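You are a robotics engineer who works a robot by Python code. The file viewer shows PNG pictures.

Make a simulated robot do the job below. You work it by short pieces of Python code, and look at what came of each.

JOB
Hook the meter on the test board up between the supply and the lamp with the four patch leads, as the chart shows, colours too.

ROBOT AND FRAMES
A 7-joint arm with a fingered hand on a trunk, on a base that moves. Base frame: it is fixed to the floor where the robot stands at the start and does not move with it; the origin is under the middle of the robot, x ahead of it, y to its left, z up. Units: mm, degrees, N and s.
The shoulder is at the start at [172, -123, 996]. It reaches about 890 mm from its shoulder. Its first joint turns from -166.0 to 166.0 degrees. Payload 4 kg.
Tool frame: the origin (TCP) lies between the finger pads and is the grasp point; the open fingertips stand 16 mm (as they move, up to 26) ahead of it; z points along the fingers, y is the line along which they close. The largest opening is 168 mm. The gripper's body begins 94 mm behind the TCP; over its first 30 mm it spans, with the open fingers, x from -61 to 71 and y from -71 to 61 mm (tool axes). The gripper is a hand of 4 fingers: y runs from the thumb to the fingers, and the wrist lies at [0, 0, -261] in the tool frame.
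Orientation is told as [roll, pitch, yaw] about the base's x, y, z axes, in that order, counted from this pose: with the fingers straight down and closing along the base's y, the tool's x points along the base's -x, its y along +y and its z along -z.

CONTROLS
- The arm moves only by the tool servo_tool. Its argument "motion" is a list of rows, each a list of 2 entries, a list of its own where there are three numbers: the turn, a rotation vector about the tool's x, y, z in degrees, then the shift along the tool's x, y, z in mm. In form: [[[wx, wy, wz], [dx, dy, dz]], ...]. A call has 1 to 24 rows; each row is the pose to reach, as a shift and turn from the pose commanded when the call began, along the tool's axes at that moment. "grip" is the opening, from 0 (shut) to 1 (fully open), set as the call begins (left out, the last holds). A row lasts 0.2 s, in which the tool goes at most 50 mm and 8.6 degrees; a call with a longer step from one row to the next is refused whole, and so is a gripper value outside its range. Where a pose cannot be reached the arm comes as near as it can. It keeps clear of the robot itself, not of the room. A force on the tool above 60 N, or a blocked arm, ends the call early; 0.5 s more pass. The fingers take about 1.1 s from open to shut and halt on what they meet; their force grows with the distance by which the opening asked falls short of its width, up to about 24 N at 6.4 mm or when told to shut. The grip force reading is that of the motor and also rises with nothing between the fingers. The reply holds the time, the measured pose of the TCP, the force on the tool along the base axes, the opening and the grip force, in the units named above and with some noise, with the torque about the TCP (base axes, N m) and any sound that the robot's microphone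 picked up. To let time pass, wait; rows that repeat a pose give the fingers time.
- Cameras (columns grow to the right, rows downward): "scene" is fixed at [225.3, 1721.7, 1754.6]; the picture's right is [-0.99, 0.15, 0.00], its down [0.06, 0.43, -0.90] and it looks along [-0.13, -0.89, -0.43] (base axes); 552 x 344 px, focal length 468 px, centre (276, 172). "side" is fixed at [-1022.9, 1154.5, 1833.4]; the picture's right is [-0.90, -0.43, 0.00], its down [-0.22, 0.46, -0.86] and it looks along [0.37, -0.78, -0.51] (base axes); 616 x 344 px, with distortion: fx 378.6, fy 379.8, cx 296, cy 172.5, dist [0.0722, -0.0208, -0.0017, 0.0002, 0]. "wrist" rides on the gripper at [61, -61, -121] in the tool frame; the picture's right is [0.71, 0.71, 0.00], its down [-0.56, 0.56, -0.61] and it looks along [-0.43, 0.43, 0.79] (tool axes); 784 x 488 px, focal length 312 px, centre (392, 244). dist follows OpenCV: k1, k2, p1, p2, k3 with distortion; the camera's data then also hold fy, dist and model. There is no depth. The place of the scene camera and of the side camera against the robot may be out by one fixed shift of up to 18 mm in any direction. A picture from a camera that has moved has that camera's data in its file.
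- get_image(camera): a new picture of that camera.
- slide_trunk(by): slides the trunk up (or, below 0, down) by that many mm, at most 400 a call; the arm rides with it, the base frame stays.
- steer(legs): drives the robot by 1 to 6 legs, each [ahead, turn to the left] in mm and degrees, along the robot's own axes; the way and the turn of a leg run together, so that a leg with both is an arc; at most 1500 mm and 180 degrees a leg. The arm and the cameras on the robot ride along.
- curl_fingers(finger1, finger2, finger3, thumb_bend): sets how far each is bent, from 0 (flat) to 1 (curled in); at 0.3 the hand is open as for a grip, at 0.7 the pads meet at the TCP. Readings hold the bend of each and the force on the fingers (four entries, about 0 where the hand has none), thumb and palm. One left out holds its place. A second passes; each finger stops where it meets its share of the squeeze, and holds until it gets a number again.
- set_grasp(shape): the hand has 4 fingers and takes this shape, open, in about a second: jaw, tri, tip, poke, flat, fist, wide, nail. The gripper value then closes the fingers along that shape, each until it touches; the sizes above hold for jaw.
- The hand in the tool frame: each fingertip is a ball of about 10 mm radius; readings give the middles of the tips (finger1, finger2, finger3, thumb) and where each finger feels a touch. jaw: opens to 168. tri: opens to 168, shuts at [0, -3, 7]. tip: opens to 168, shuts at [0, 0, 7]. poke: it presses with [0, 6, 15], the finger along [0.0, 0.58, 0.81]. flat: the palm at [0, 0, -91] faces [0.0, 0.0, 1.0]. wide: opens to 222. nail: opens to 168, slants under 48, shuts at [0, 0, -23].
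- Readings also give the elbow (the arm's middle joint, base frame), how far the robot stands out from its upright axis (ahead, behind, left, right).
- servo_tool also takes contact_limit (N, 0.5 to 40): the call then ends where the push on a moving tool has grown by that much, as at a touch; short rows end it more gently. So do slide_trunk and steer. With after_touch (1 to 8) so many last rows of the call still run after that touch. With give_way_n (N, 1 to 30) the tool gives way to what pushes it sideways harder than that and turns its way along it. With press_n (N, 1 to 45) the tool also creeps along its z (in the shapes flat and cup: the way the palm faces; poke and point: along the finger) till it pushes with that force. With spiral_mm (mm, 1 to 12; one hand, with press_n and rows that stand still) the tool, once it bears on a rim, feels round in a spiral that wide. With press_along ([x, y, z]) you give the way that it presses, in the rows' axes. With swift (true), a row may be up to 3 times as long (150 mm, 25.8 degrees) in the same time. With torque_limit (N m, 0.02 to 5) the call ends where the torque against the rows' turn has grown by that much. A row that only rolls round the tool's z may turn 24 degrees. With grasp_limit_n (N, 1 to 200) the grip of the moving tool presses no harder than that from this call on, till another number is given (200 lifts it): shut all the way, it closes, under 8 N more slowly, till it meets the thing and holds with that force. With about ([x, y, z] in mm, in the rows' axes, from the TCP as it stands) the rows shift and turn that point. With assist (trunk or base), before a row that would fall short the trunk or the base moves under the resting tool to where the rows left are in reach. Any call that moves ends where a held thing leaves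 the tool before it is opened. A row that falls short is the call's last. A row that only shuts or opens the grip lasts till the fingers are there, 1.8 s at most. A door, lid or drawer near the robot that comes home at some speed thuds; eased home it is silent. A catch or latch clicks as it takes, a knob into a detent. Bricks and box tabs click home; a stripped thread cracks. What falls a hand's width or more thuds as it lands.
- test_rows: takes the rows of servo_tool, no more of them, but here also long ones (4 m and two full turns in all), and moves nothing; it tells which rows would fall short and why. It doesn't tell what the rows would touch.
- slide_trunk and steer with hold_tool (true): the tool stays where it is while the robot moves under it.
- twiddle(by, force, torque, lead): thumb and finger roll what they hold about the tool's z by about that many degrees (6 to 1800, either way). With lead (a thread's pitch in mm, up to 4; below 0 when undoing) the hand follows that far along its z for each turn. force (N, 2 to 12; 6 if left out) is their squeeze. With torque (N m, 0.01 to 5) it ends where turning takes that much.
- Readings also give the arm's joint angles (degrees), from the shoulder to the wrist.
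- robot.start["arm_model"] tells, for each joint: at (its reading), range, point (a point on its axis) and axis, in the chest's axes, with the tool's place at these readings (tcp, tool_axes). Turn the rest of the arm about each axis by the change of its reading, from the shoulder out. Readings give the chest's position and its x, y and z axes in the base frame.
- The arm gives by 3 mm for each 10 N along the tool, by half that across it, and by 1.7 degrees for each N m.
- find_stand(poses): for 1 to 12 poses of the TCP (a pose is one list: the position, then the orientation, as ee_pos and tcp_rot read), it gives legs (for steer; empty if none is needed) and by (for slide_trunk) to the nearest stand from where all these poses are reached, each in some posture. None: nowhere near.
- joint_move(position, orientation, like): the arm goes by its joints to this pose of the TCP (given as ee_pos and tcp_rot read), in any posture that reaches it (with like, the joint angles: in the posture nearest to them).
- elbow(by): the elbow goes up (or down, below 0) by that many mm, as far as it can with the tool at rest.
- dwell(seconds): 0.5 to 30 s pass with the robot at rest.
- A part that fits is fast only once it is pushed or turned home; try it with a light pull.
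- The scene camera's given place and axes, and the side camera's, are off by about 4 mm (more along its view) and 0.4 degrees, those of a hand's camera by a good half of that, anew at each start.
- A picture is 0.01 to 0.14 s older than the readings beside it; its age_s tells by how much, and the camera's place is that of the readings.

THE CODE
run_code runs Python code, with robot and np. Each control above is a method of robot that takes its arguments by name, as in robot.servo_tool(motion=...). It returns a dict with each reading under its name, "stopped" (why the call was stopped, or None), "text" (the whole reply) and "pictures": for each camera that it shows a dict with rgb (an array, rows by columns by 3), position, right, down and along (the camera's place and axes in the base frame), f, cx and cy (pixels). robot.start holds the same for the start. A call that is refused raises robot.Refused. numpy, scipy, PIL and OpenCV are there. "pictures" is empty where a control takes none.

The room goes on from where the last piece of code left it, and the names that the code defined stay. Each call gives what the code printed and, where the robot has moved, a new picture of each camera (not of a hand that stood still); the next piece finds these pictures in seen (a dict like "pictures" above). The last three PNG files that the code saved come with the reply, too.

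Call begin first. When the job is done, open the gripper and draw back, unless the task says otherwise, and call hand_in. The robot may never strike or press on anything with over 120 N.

Request:
begin()

```text
The code runs in /workdir/runs/start0.
clock: 0.0
ee_pos: [389.6, -207.3, 1113.9]
tcp_rot: [0.0, 0.0, 0.0]
wrist_force: [0.0, -0.2, 0.7]
ft_torque: [0.0, 0.03, 0.0]
finger_gap: 168.0
gripper_force: 0.1
shape: jaw
bend: [0.3, 0.3, 0.3, 0.3]
finger forces: [0.1, 0.1, 0.0, 0.0, 0.0, 0.0]
fingertips: [[93.9, 0.5, 7.6], [0.3, 92.6, 6.7], [-93.0, 0.7, 7.4], [0.2, -93.1, 7.1]]
joint angles: [47.7, -9.7, -12.4, 102.4, -63.5, 90.0, -64.4]
elbow: [153.7, -109.2, 1338.8]
trunk travel left (down, up): [-559.0, 31.0]
robot x, y, heading: [-0.3, -1.6, 0.1]
stands out: [494.0, 255.0, 267.0, 312.0]
chest position: [-0.1, -0.1, 1075.2]
chest axes: [[1.0, 0.0, 0.0], [0.0, 1.0, 0.0], [0.0, 0.0, 1.0]]
at 0 s; pictures: scene, wrist, side
```

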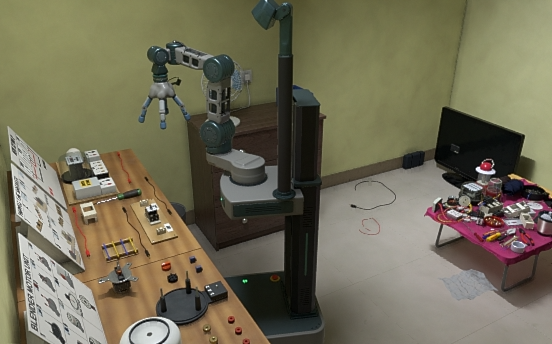

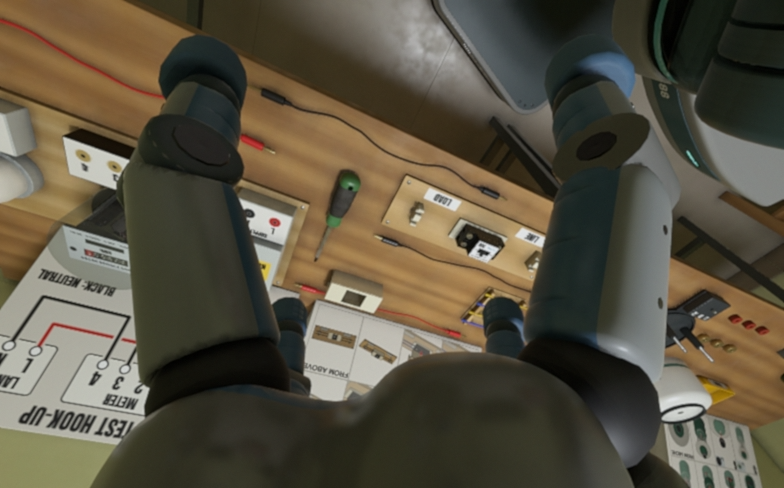

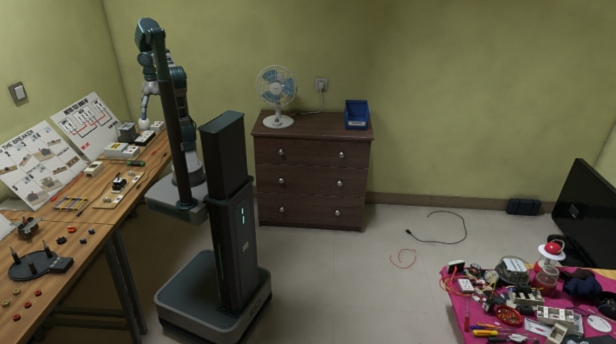

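```python
import numpy as np, cv2
from PIL import Image
s=robot.start
for k,v in s.items():
    if k not in('pictures','text'): print(k,v)
for k,p in s['pictures'].items():
    print(k,{a:b for a,b in p.items() if a!='rgb'})
def sv(img,name,sc=2,box=None):
    if box is not None: img=img[box[1]:box[3],box[0]:box[2]]
    Image.fromarray(cv2.resize(np.ascontiguousarray(img),None,fx=sc,fy=sc,interpolation=cv2.INTER_CUBIC)).save(name)
sv(s['pictures']['scene']['rgb'],'a.png',4,(0,90,276,344))
sv(s['pictures']['side']['rgb'],'b.png',4,(0,60,250,344))
sv(s['pictures']['wrist']['rgb'][::-1,::-1],'c.png',2)
```

```text
stopped None
clock 0.0
ee_pos [389.6, -207.3, 1113.9]
tcp_rot [0.0, 0.0, 0.0]
wrist_force [0.0, -0.2, 0.7]
ft_torque [0.0, 0.03, 0.0]
finger_gap 168.0
gripper_force 0.1
shape jaw
bend [0.3, 0.3, 0.3, 0.3]
finger forces [0.1, 0.1, 0.0, 0.0, 0.0, 0.0]
fingertips [[93.9, 0.5, 7.6], [0.3, 92.6, 6.7], [-93.0, 0.7, 7.4], [0.2, -93.1, 7.1]]
joint angles [47.7, -9.7, -12.4, 102.4, -63.5, 90.0, -64.4]
elbow [153.7, -109.2, 1338.8]
trunk travel left (down, up) [-559.0, 31.0]
robot x, y, heading [-0.3, -1.6, 0.1]
stands out [494.0, 255.0, 267.0, 312.0]
chest position [-0.1, -0.1, 1075.2]
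chest axes [[1.0, 0.0, 0.0], [0.0, 1.0, 0.0], [0.0, 0.0, 1.0]]
arm_model {'at': [47.65, -9.74, -12.44, 102.45, -63.53, 90.0, -64.38], 'range': [[-164.0, 164.0], [-135.0, 135.0], [-84.0, 118.0], [2.0, 147.0], [-84.0, 84.0], [-115.0, 115.0], [-172.0, 172.0]], 'point': [[60.0, 0.0, -159.7], [171.8, -122.7, -79.7], [171.8, -122.7, 0.1], [154.9, -109.5, 263.9], [321.8, -239.5, 299.9], [389.4, -207.1, 299.9], [389.4, -207.1, 229.9]], 'axis': [[0.0, 0.0, -1.0], [0.0, 0.0, -1.0], [0.6145, 0.7889, 0.0], [0.6145, 0.7889, 0.0], [-0.0001, 0.0, -1.0], [-0.4324, 0.9017, 0.0001], [0.0, 0.0, -1.0]], 'slides': [False, False, False, False, False, False, False], 'tcp': [389.3, -207.1, 39.1], 'tool_axes': [[-1.0, 0.0, 0.0], [0.0, 1.0, 0.0], [0.0, 0.0, -1.0]]}
scene {'position': array([ 225.3, 1721.7, 1754.6]), 'right': array([-0.9888,  0.149 ,  0.    ]), 'down': array([ 0.0644,  0.4273, -0.9018]), 'along': array([-0.1343, -0.8918, -0.4321]), 'f': 467.7, 'cx': 276.0, 'cy': 172.0, 'age_s': 0.024}
wrist {'position': array([ 328.8, -268.5, 1234.5]), 'right': array([-0.7073,  0.7069,  0.0018]), 'down': array([0.5581, 0.5568, 0.6153]), 'along': array([ 0.434 ,  0.4362, -0.7883]), 'f': 312.2, 'cx': 392.0, 'cy': 244.0, 'age_s': 0.043}
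side {'position': array([-1022.9,  1154.5,  1833.4]), 'right': array([-0.9049, -0.4256,  0.    ]), 'down': array([-0.2178,  0.4632, -0.8591]), 'along': array([ 0.3656, -0.7774, -0.5118]), 'f': 378.6, 'cx': 296.0, 'cy': 172.5, 'fy': 379.8, 'dist': array([ 0.0722, -0.0208, -0.0017,  0.0002,  0.    ]), 'model': 'radial', 'age_s': 0.032}
at 0 s; pictures: a.png, b.png, c.png
```

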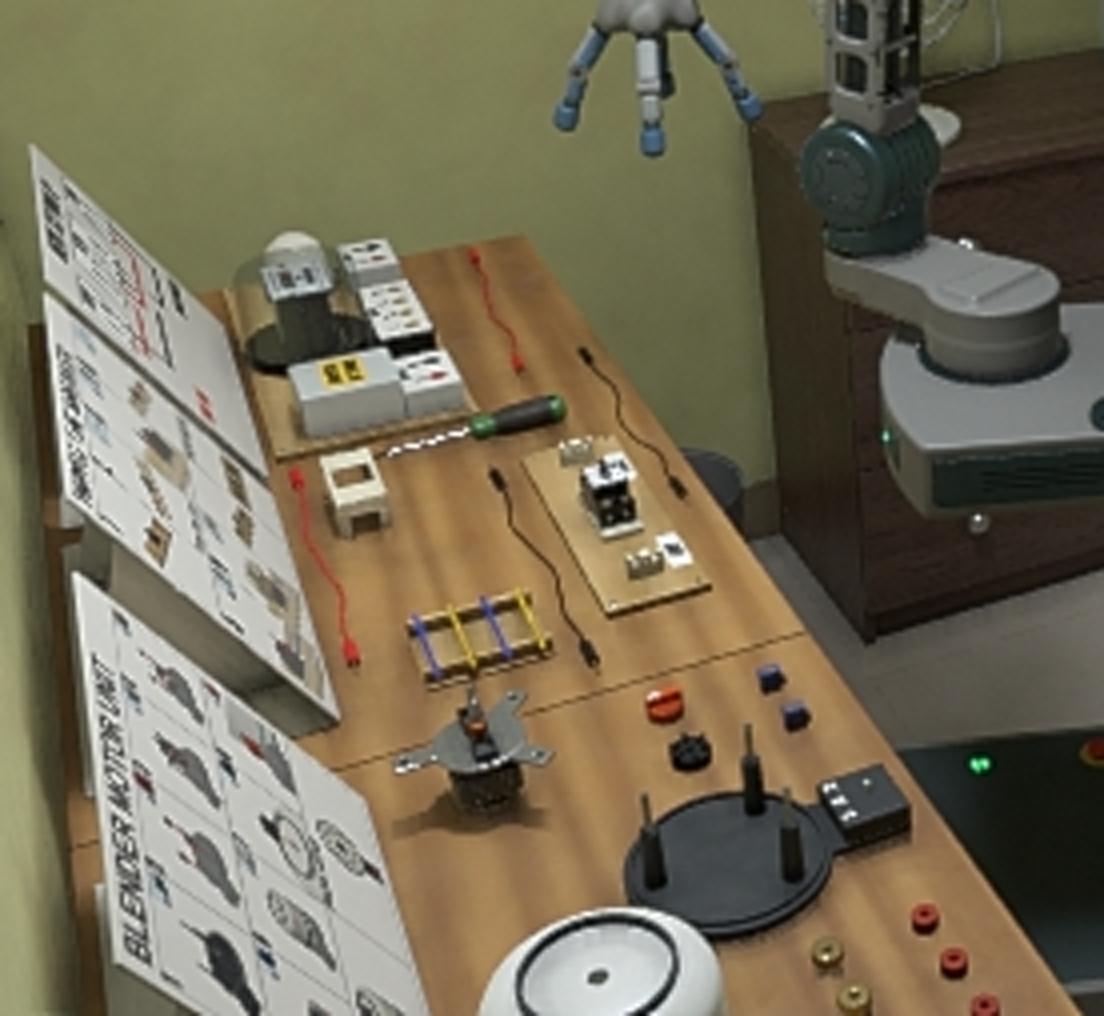

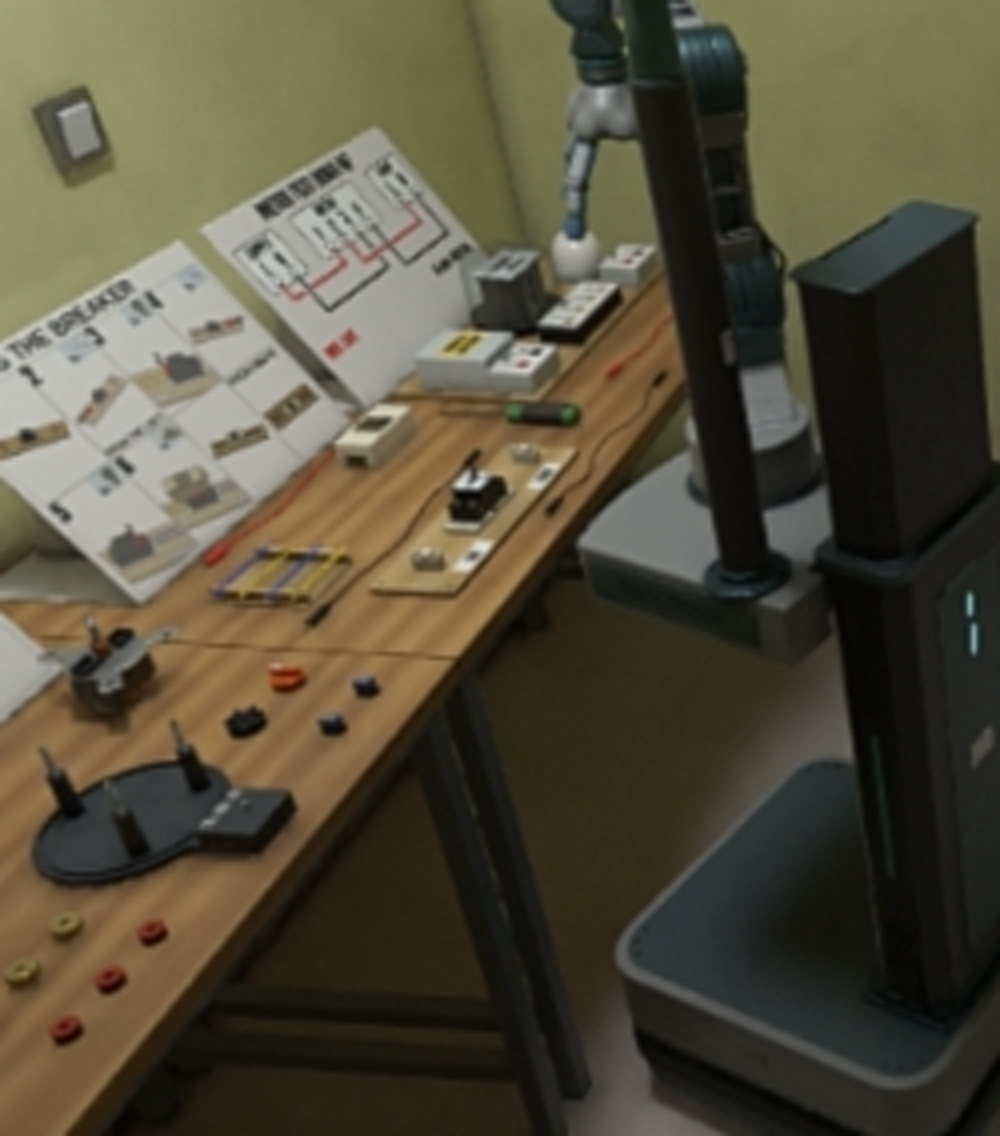

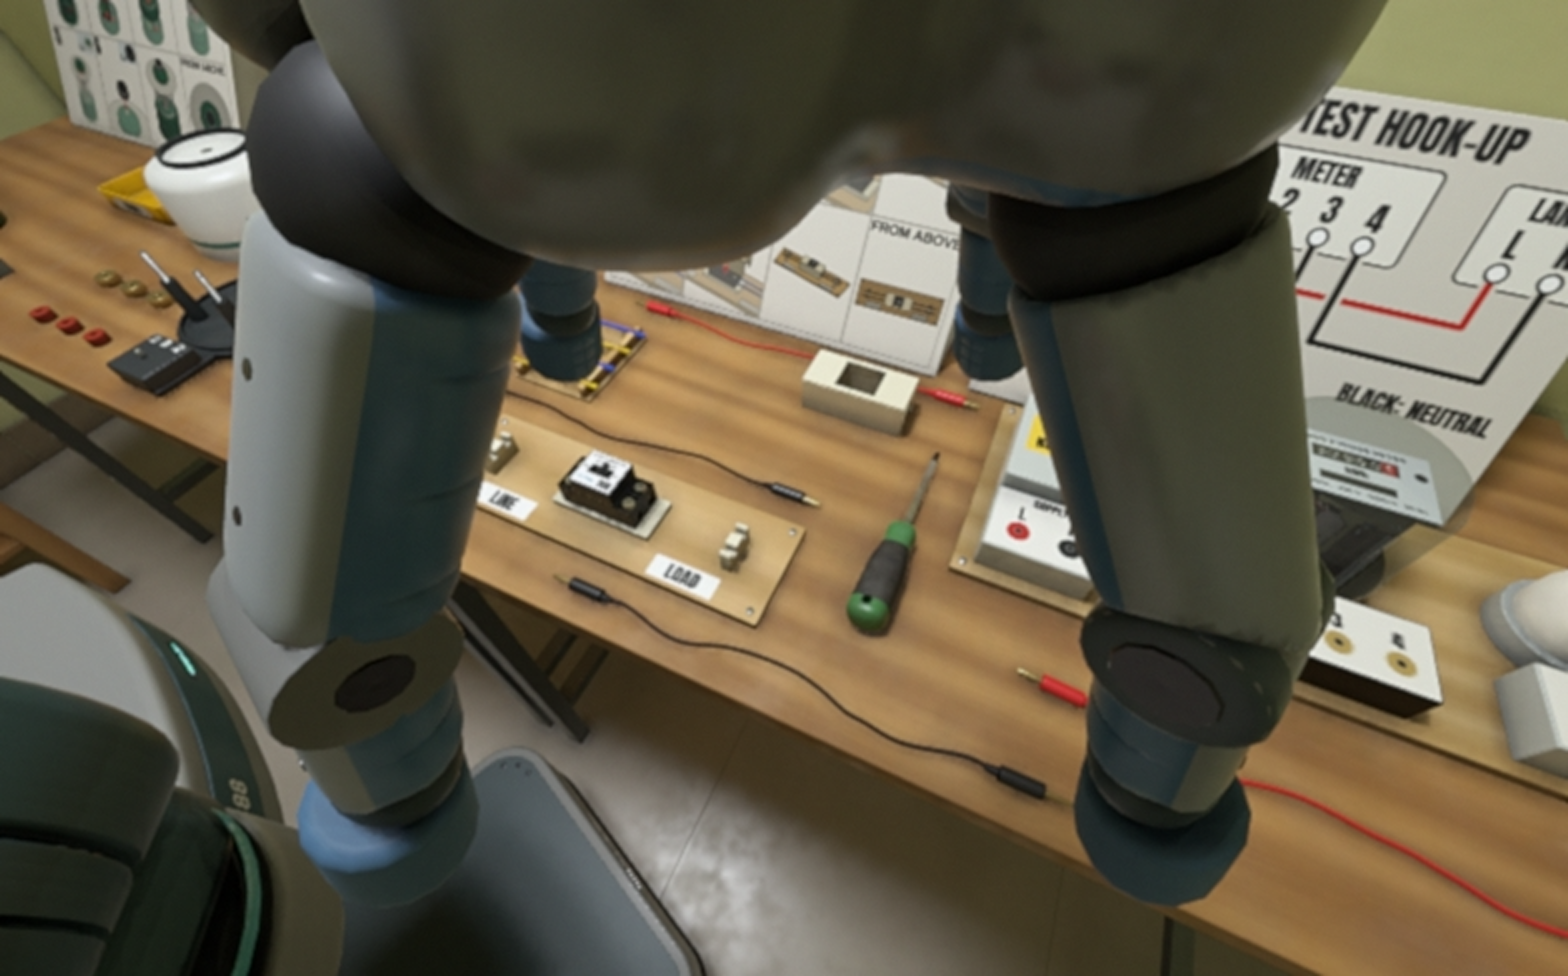

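```python
from scipy.spatial.transform import Rotation as Rot
np.set_printoptions(precision=2,suppress=True,linewidth=150)
R0=np.diag([-1.,1,-1])
def rpy2R(r): return Rot.from_euler('xyz',r,degrees=True).as_matrix()@R0
def R2rpy(R): return Rot.from_matrix(R@R0).as_euler('xyz',degrees=True)
def ray(c,u,v):
    fx=c['f'];fy=c.get('fy',fx)
    x=(u-c['cx'])/fx;y=(v-c['cy'])/fy
    if c.get('dist') is not None:
        K=np.array([[fx,0,c['cx']],[0,fy,c['cy']],[0,0,1.]])
        x,y=cv2.undistortPoints(np.array([[[u,v]]],float),K,np.array(c['dist'],float))[0,0]
    d=np.array(c['right'])*x+np.array(c['down'])*y+np.array(c['along'])
    return np.array(c['position'],float),d/np.linalg.norm(d)
def proj(c,P):
    P=np.atleast_2d(P)-c['position']
    X=np.stack([P@c['right'],P@c['down'],P@c['along']],1)
    fx=c['f'];fy=c.get('fy',fx)
    K=np.array([[fx,0,c['cx']],[0,fy,c['cy']],[0,0,1.]])
    d=np.array(c['dist'],float) if c.get('dist') is not None else np.zeros(5)
    return cv2.projectPoints(X.astype(float),np.zeros(3),np.zeros(3),K,d)[0][:,0].squeeze()
def tri(obs):
    A=np.zeros((3,3));b=np.zeros(3);rs=[]
    for c,u,v in obs:
        o,d=ray(c,u,v);M=np.eye(3)-np.outer(d,d);A+=M;b+=M@o;rs.append((o,M))
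    P=np.linalg.solve(A,b)
    return P,np.array([np.linalg.norm(M@(P-o)) for o,M in rs])
def onz(c,u,v,z):
    o,d=ray(c,u,v);return o+d*(z-o[2])/d[2]
S0=s['pictures']
sc=lambda x,y:(S0['scene'],x/4-.375,y/4+90-.375)
sd=lambda x,y:(S0['side'],x/4-.375,y/4+60-.375)
wr=lambda x,y:(S0['wrist'],783.25-x/2,487.25-y/2)
print('breaker board corner',tri([sc(524,457),wr(803,530)]))
print('board corner',tri([sd(575,450),wr(757,622)]))
print('black plug',tri([sc(586,356),sd(659,380),wr(1022,782)]))
print('black plug',tri([sc(678,487),sd(554,506),wr(588,590)]))
print('red plug',tri([sc(518,362),sd(615,371),wr(1062,690)]))
print('supply L',tri([sc(437,376),sd(524,366),wr(1018,530)]))
print('red far',tri([sc(350,652),sd(216,554),wr(660,310)]))
print('red far',tri([sc(297,478),wr(943,397)]))
print('blk',tri([sc(497,479),wr(787,492)]))
print('blk',tri([sc(590,653),sd(318,615)]))
print('screwdr',tri([sc(560,407),sd(575,413),wr(868,615)]))
```

```text
breaker board corner (array([566.24, -63.4 , 781.46]), array([8.44, 8.44]))
board corner (array([470.53, -97.52, 780.73]), array([2.22, 2.22]))
black plug (array([ 526.01, -312.31,  773.32]), array([10.42,  2.37,  8.33]))
black plug (array([399.78,  18.36, 780.46]), array([11.46,  3.01,  9.19]))
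red plug (array([ 600.83, -300.65,  776.21]), array([11.26,  4.5 ,  8.22]))
supply L (array([ 671.79, -205.62,  812.46]), array([9.77, 5.64, 6.89]))
red far (array([671.49, 270.81, 782.64]), array([9.86, 4.45, 8.3 ]))
red far (array([792.01, -50.16, 780.46]), array([8.77, 8.77]))
blk (array([587.89, -22.63, 779.64]), array([9.04, 9.04]))
blk (array([473.34, 292.76, 774.42]), array([1.68, 1.68]))
screwdr (array([ 538.22, -161.15,  789.09]), array([8.87, 3.85, 6.86]))
at 0 s; pictures: none, as the robot has not moved
```

```python
last={}
def upd(r):
    global last
    last=r
    return r
last=dict(s)
def pose():
    return np.array(last['ee_pos'],float),rpy2R(last['tcp_rot'])
def brief(r=None):
    r=r or last
    print('t',r['clock'],'p',r['ee_pos'],'rot',r['tcp_rot'],'F',r['wrist_force'],'T',r['ft_torque'],'gap',r['finger_gap'],'gf',r['gripper_force'],'stop',r['stopped'])
def mkrows(p,R,step=35,ast=6.5,p0=None,R0_=None,nmin=1):
    if p0 is None: p0,R0_=pose()
    d=R0_.T@(np.array(p,float)-p0); w=Rot.from_matrix(R0_.T@R).as_rotvec(degrees=True)
    n=int(max(nmin,np.ceil(np.linalg.norm(d)/step),np.ceil(np.linalg.norm(w)/ast)))
    return [[list(map(float,w*(i+1)/n)),list(map(float,d*(i+1)/n))] for i in range(n)]
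def move(p=None,R=None,step=35,ast=6.5,quiet=False,**kw):
    p0,Rc=pose()
    if p is None:p=p0
    if R is None:R=Rc
    R=np.array(R,float)
    if R.shape==(3,):R=rpy2R(R)
    for it in range(8):
        rows=mkrows(p,R,step,ast)
        r=upd(robot.servo_tool(motion=rows[:24],**kw))
        if r['stopped'] or len(rows)<=24:break
    if not quiet: brief()
    e=np.linalg.norm(np.array(r['ee_pos'])-p)
    if e>4 or r['stopped']: print('ERR',round(e,1),r['text'][:300] if not r['stopped'] else '')
    return r
def test(p,R):
    R=np.array(R,float)
    if R.shape==(3,):R=rpy2R(R)
    rows=mkrows(p,R,100,20)
    return robot.test_rows(motion=rows)['text']
def img(c='wrist'):
    r=robot.get_image(camera=c)
    return r['pictures'][c]
r=upd(robot.set_grasp(shape='wide'));print(r['text'])
print(test([560,-330,1100],[0,0,-24]))
r=move([560,-330,1100],[0,0,-24]);print(r['text']);print(r['pictures'].keys())
```

```text
clock: 0.9
ee_pos: [389.7, -207.3, 1113.9]
tcp_rot: [0.0, 0.0, 0.0]
wrist_force: [-0.8, 0.0, 0.4]
ft_torque: [0.02, -0.01, 0.02]
finger_gap: 221.8
gripper_force: 0.1
shape: wide
bend: [0.08, 0.08, 0.08, 0.0]
finger forces: [0.0, 0.0, 0.1, 0.0, 0.1, 0.1]
fingertips: [[120.7, -0.3, -10.8], [-0.1, 121.5, -11.2], [-120.4, 0.5, -11.0], [-0.2, -121.9, -12.0]]
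joint angles: [47.6, -9.7, -12.4, 102.4, -63.5, 90.0, -64.4]
elbow: [153.7, -109.2, 1338.8]
trunk travel left (down, up): [-559.0, 31.0]
robot x, y, heading: [-0.3, -1.6, 0.1]
stands out: [524.0, 255.0, 267.0, 343.0]
chest position: [-0.1, -0.1, 1075.2]
chest axes: [[1.0, 0.0, 0.0], [0.0, 1.0, 0.0], [0.0, 0.0, 1.0]]
every row is in reach
fingertips at the last pose, as now bent (base frame): [[449.0, -281.0, 1112.0], [609.0, -219.0, 1112.0], [670.0, -379.0, 1112.0], [510.0, -441.0, 1112.0]]
t 2.9 p [561.7, -331.3, 1100.6] rot [0.3, 0.1, -23.7] F [-1.2, 0.5, -0.1] T [0.03, 0.02, -0.02] gap 220.5 gf 0.1 stop None
clock: 2.9
ee_pos: [561.7, -331.3, 1100.6]
tcp_rot: [0.3, 0.1, -23.7]
wrist_force: [-1.2, 0.5, -0.1]
ft_torque: [0.03, 0.02, -0.02]
finger_gap: 220.5
gripper_force: 0.1
shape: wide
bend: [0.07, 0.07, 0.07, 0.04]
finger forces: [0.1, 0.0, 0.1, 0.0, 0.0, 0.0]
fingertips: [[122.2, -0.4, -10.9], [0.2, 122.3, -11.1], [-122.6, -0.4, -11.6], [0.1, -119.8, -9.5]]
joint angles: [33.4, -0.2, 28.3, 54.5, 2.1, 97.3, -101.6]
elbow: [330.2, -177.3, 1288.4]
joints allow a turn about the tool's z of: [280.0, -80.0]
trunk travel left (down, up): [-559.0, 31.0]
robot x, y, heading: [-0.3, -1.6, 0.1]
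stands out: [689.0, 255.0, 267.0, 456.0]
chest position: [-0.9, 0.1, 1076.7]
chest axes: [[1.0, 0.0, 0.0003], [0.0, 1.0, -0.0003], [-0.0003, 0.0003, 1.0]]
dict_keys([])
at 3 s; pictures: scene, wrist, side
```

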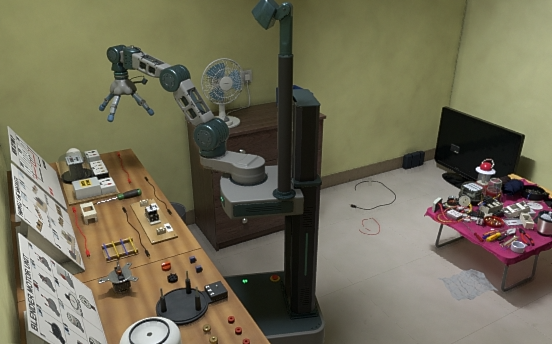

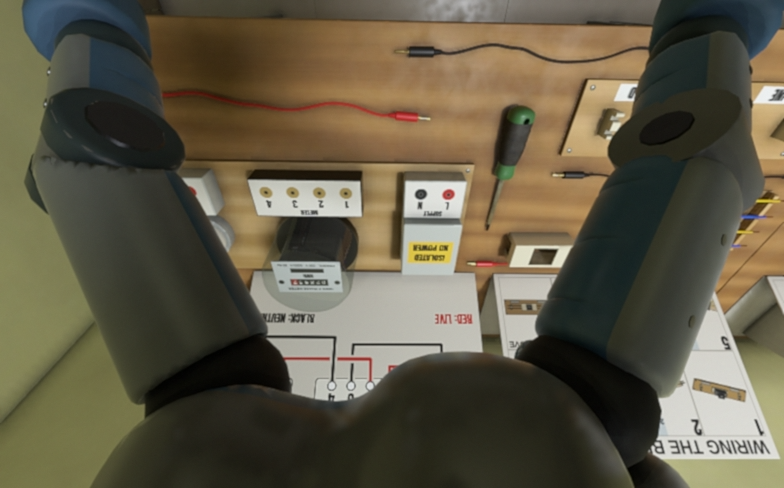

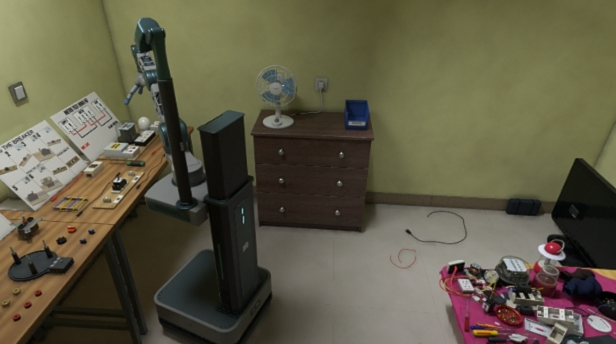

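```python
V={}
V['a']=img()
TH=21.0
def Rax(ax,deg): return Rot.from_rotvec(np.array(ax,float)/np.linalg.norm(ax)*deg,degrees=True).as_matrix()
n_=np.array([np.cos(np.radians(TH)),np.sin(np.radians(TH)),0]); l_=np.array([-n_[1],n_[0],0]); Z=np.array([0,0,1.])
R=Rax(l_,-25)@rpy2R([0,0,-24])
print(test([620,-350,1080],R))
move([620,-350,1080],R)
V['b']=img()
sv(V['b']['rgb'][::-1,::-1],'a.png',2)
sv(V['a']['rgb'][::-1,::-1],'b.png',2)
```

```text
every row is in reach
fingertips at the last pose, as now bent (base frame): [[510.0, -298.0, 1053.0], [656.0, -242.0, 1126.0], [717.0, -403.0, 1127.0], [572.0, -457.0, 1054.0]]
t 4.3 p [616.5, -347.7, 1080.6] rot [17.7, -17.9, -27.1] F [0.6, 0.1, 0.4] T [-0.04, 0.03, 0.01] gap 220.5 gf 0.0 stop None
ERR 4.2 clock: 4.3
ee_pos: [616.5, -347.7, 1080.6]
tcp_rot: [17.7, -17.9, -27.1]
wrist_force: [0.6, 0.1, 0.4]
ft_torque: [-0.04, 0.03, 0.01]
finger_gap: 220.5
gripper_force: 0.0
shape: wide
bend: [0.07, 0.07, 0.07, 0.04]
finger forces: [0.0, 0.1, 0.1, 0.0, 0.1, 0.0]
fingertips: [[122.2, -0.4, -10.9], [0.2,
at 4 s; pictures: scene, wrist, side, a.png, b.png
```

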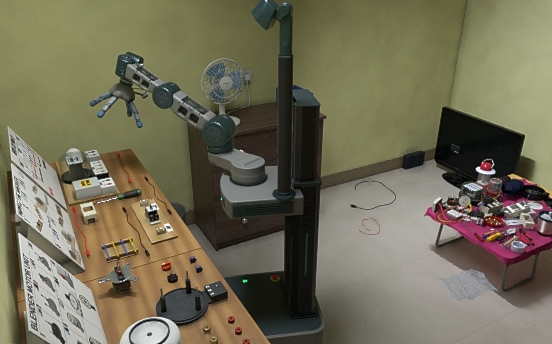

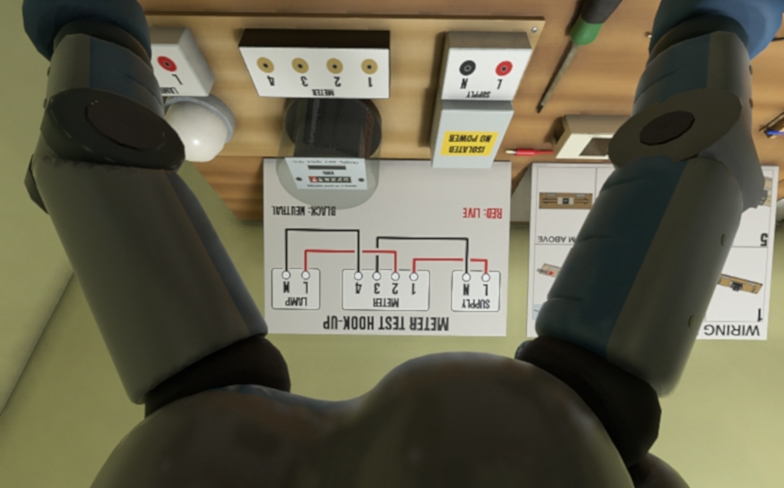

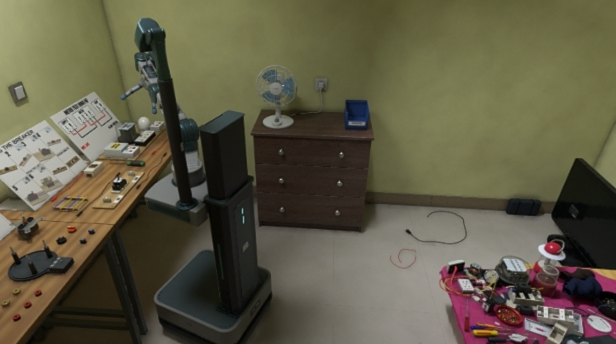

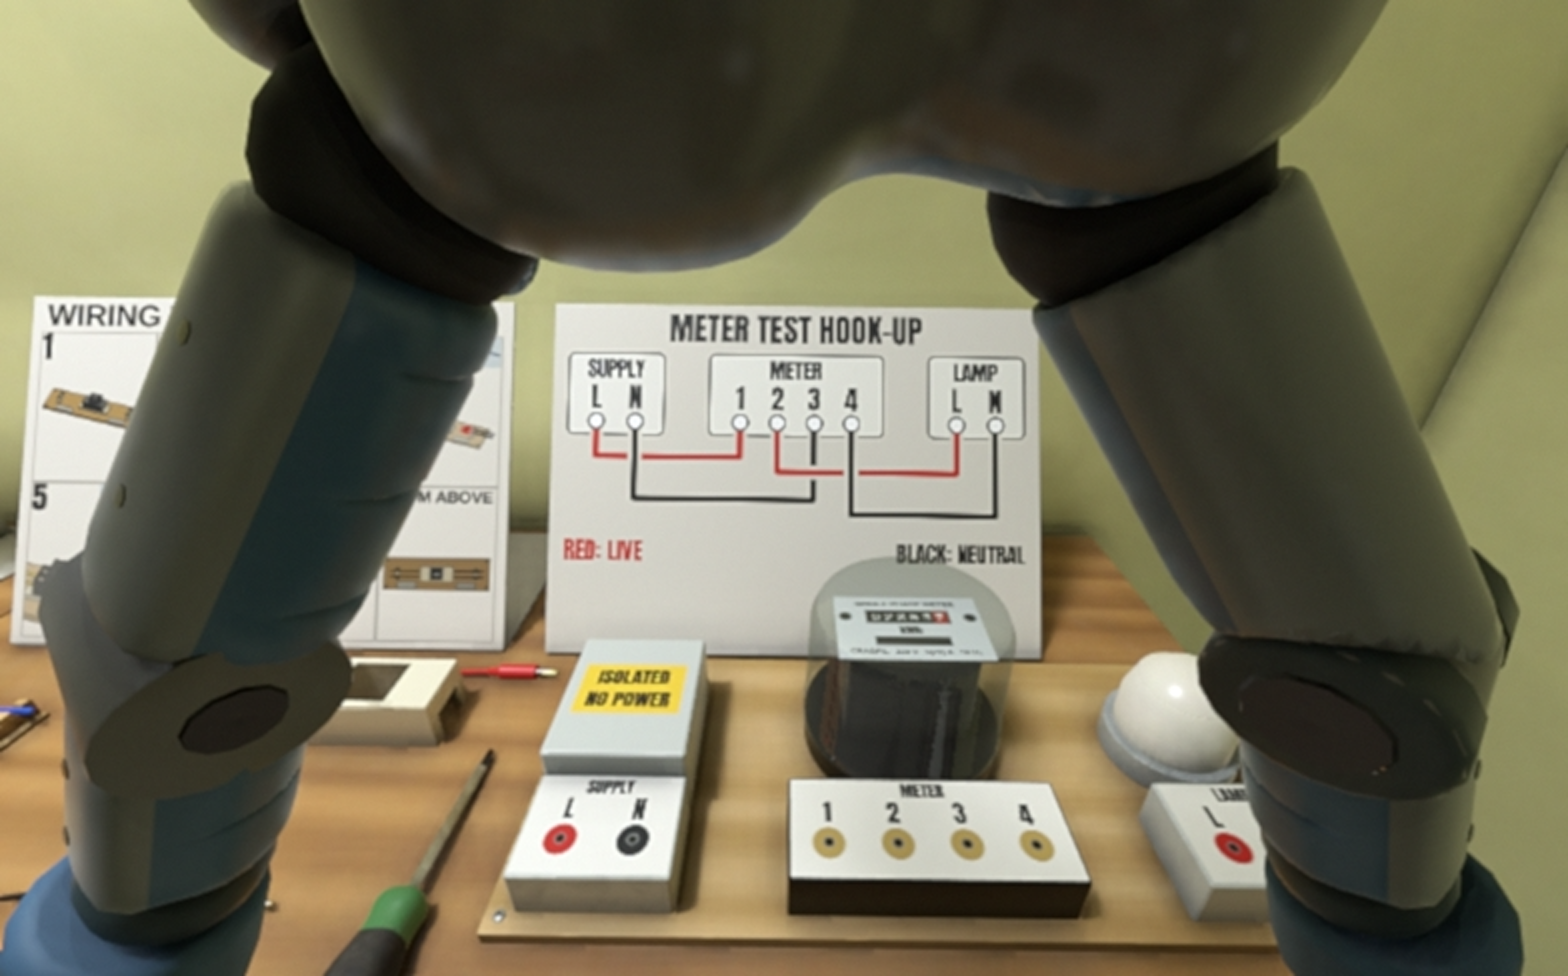

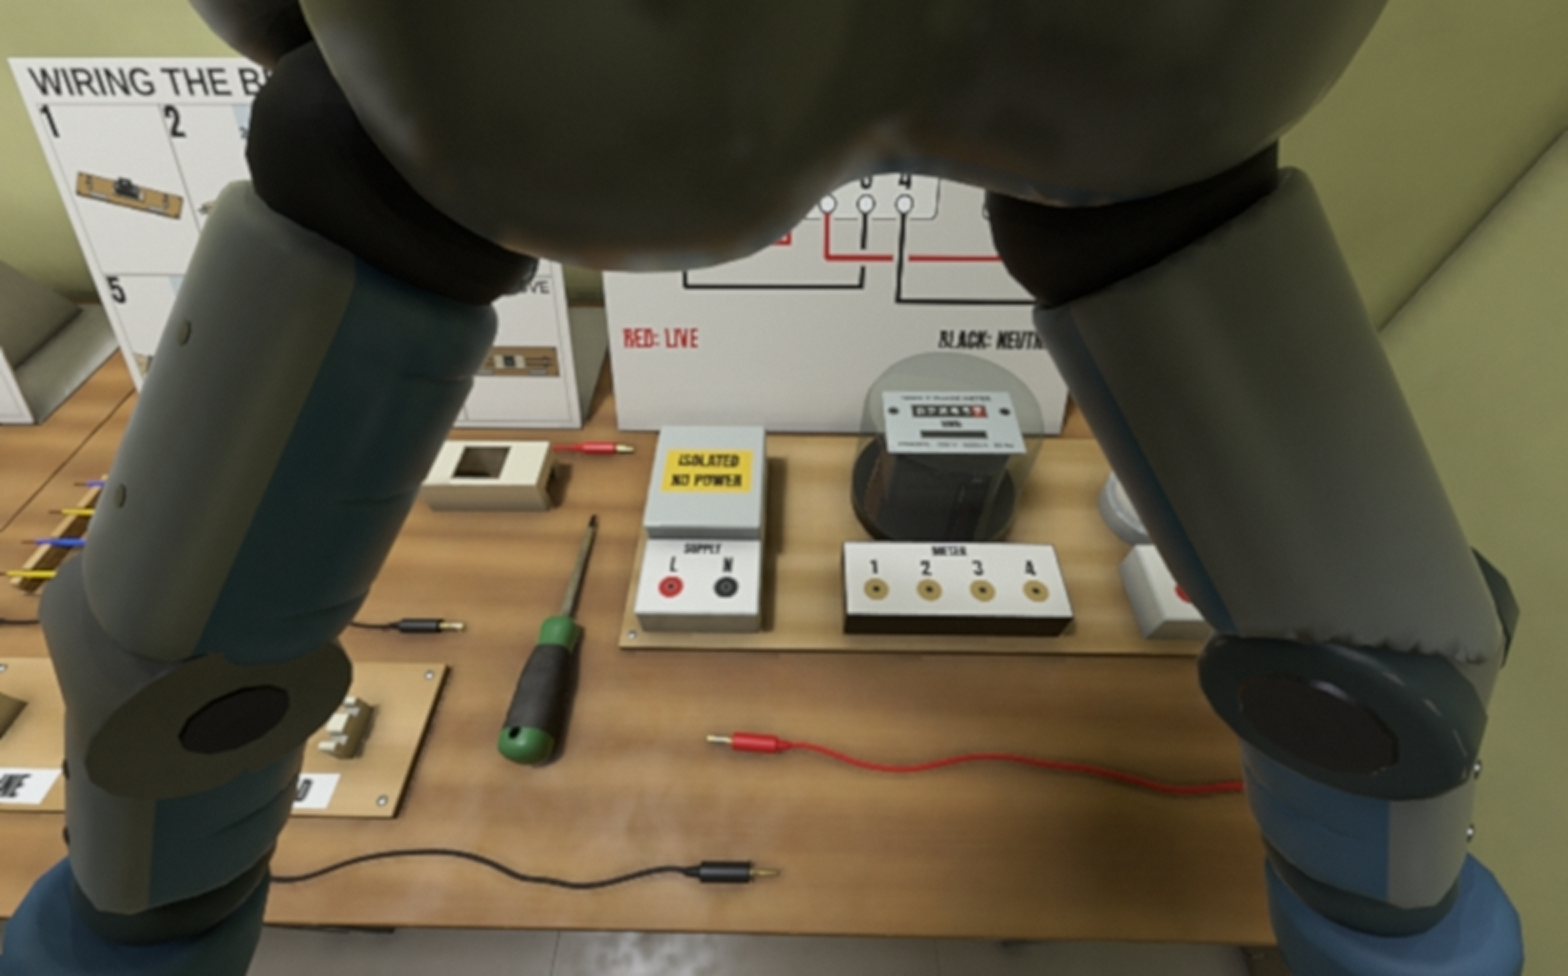

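```python
R=rpy2R([0,0,-24])
print(test([600,-480,1050],R))
move([600,-480,1050],R); robot.dwell(seconds=0.5)
V['c']=img()
move([520,-250,1050],R);
move([560,0,1050],R); robot.dwell(seconds=0.5)
V['d']=img()
move([500,170,1050],R); robot.dwell(seconds=0.5)
V['e']=img()
for k in 'cde': sv(V[k]['rgb'][::-1,::-1],k+'.png',2)
print(last['text'])
```

```text
would fall short: row 1, 2 (row 1: joint 4 at its end (1 is at the shoulder); short by 18.0 mm and 3.0 degrees; no clear posture reaches the last pose from here; it does with the base 100.0 mm ahead and 0.0 to the left; it does with the tool turned by [-6.0, -14.0, 0.0] degrees about the base axes; with assist the robot looks for a place from which the rows are in reach)
fingertips at the last pose, as now bent (base frame): [[490.0, -432.0, 1060.0], [651.0, -370.0, 1060.0], [713.0, -530.0, 1059.0], [553.0, -591.0, 1058.0]]
t 5.2 p [612.2, -395.6, 1066.9] rot [11.1, -10.9, -25.1] F [-0.6, 1.0, 0.0] T [0.04, -0.05, 0.0] gap 220.5 gf 0.1 stop None
ERR 86.9 clock: 5.2
ee_pos: [612.2, -395.6, 1066.9]
tcp_rot: [11.1, -10.9, -25.1]
wrist_force: [-0.6, 1.0, 0.0]
ft_torque: [0.04, -0.05, 0.0]
finger_gap: 220.5
gripper_force: 0.1
shape: wide
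bend: [0.07, 0.07, 0.07, 0.04]
finger forces: [0.1, 0.0, 0.1, 0.0, 0.1, 0.0]
fingertips: [[122.2, -0.4, -10.9], [0.2, 
t 7.5 p [522.6, -251.0, 1053.3] rot [-0.1, -0.2, -24.2] F [-0.1, -0.1, 0.1] T [-0.03, 0.01, -0.03] gap 220.5 gf 0.0 stop None
ERR 4.3 clock: 7.5
ee_pos: [522.6, -251.0, 1053.3]
tcp_rot: [-0.1, -0.2, -24.2]
wrist_force: [-0.1, -0.1, 0.1]
ft_torque: [-0.03, 0.01, -0.03]
finger_gap: 220.5
gripper_force: 0.0
shape: wide
bend: [0.07, 0.07, 0.07, 0.04]
finger forces: [0.0, 0.0, 0.0, 0.0, 0.1, 0.0]
fingertips: [[122.2, -0.4, -10.9], [0.2
t 9.8 p [555.5, 1.1, 1048.3] rot [0.0, 0.1, -24.0] F [-0.7, 1.0, -0.1] T [-0.01, -0.01, 0.03] gap 220.5 gf 0.1 stop None
ERR 4.9 clock: 9.8
ee_pos: [555.5, 1.1, 1048.3]
tcp_rot: [0.0, 0.1, -24.0]
wrist_force: [-0.7, 1.0, -0.1]
ft_torque: [-0.01, -0.01, 0.03]
finger_gap: 220.5
gripper_force: 0.1
shape: wide
bend: [0.07, 0.07, 0.07, 0.04]
finger forces: [0.0, 0.0, 0.0, 0.0, 0.0, 0.0]
fingertips: [[122.2, -0.4, -10.9], [0.2, 122
t 11.9 p [501.2, 167.9, 1050.7] rot [0.0, 0.1, -24.0] F [0.0, 0.4, 0.5] T [0.0, 0.05, 0.01] gap 220.5 gf 0.0 stop None
clock: 11.9
ee_pos: [501.2, 167.9, 1050.7]
tcp_rot: [0.0, 0.1, -24.0]
wrist_force: [0.0, 0.4, 0.5]
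ft_torque: [0.0, 0.05, 0.01]
finger_gap: 220.5
gripper_force: 0.0
shape: wide
bend: [0.07, 0.07, 0.07, 0.04]
finger forces: [0.0, 0.0, 0.0, 0.1, 0.0, 0.1]
fingertips: [[122.2, -0.4, -10.9], [0.2, 122.3, -11.1], [-122.6, -0.4, -11.6], [0.1, -119.8, -9.5]]
joint angles: [-81.8, 71.7, 32.7, 57.4, 68.3, 90.0, -124.3]
elbow: [254.0, 195.0, 1276.7]
joints allow a turn about the tool's z of: [310.0, -180.0]
trunk travel left (down, up): [-559.0, 31.0]
robot x, y, heading: [-0.3, -1.6, 0.1]
stands out: [628.0, 255.0, 295.0, 267.0]
chest position: [0.6, 0.1, 1074.0]
chest axes: [[1.0, 0.0, -0.0005], [0.0, 1.0, 0.0002], [0.0005, -0.0002, 1.0]]
at 12 s; pictures: scene, wrist, side, c.png, d.png, e.png
```

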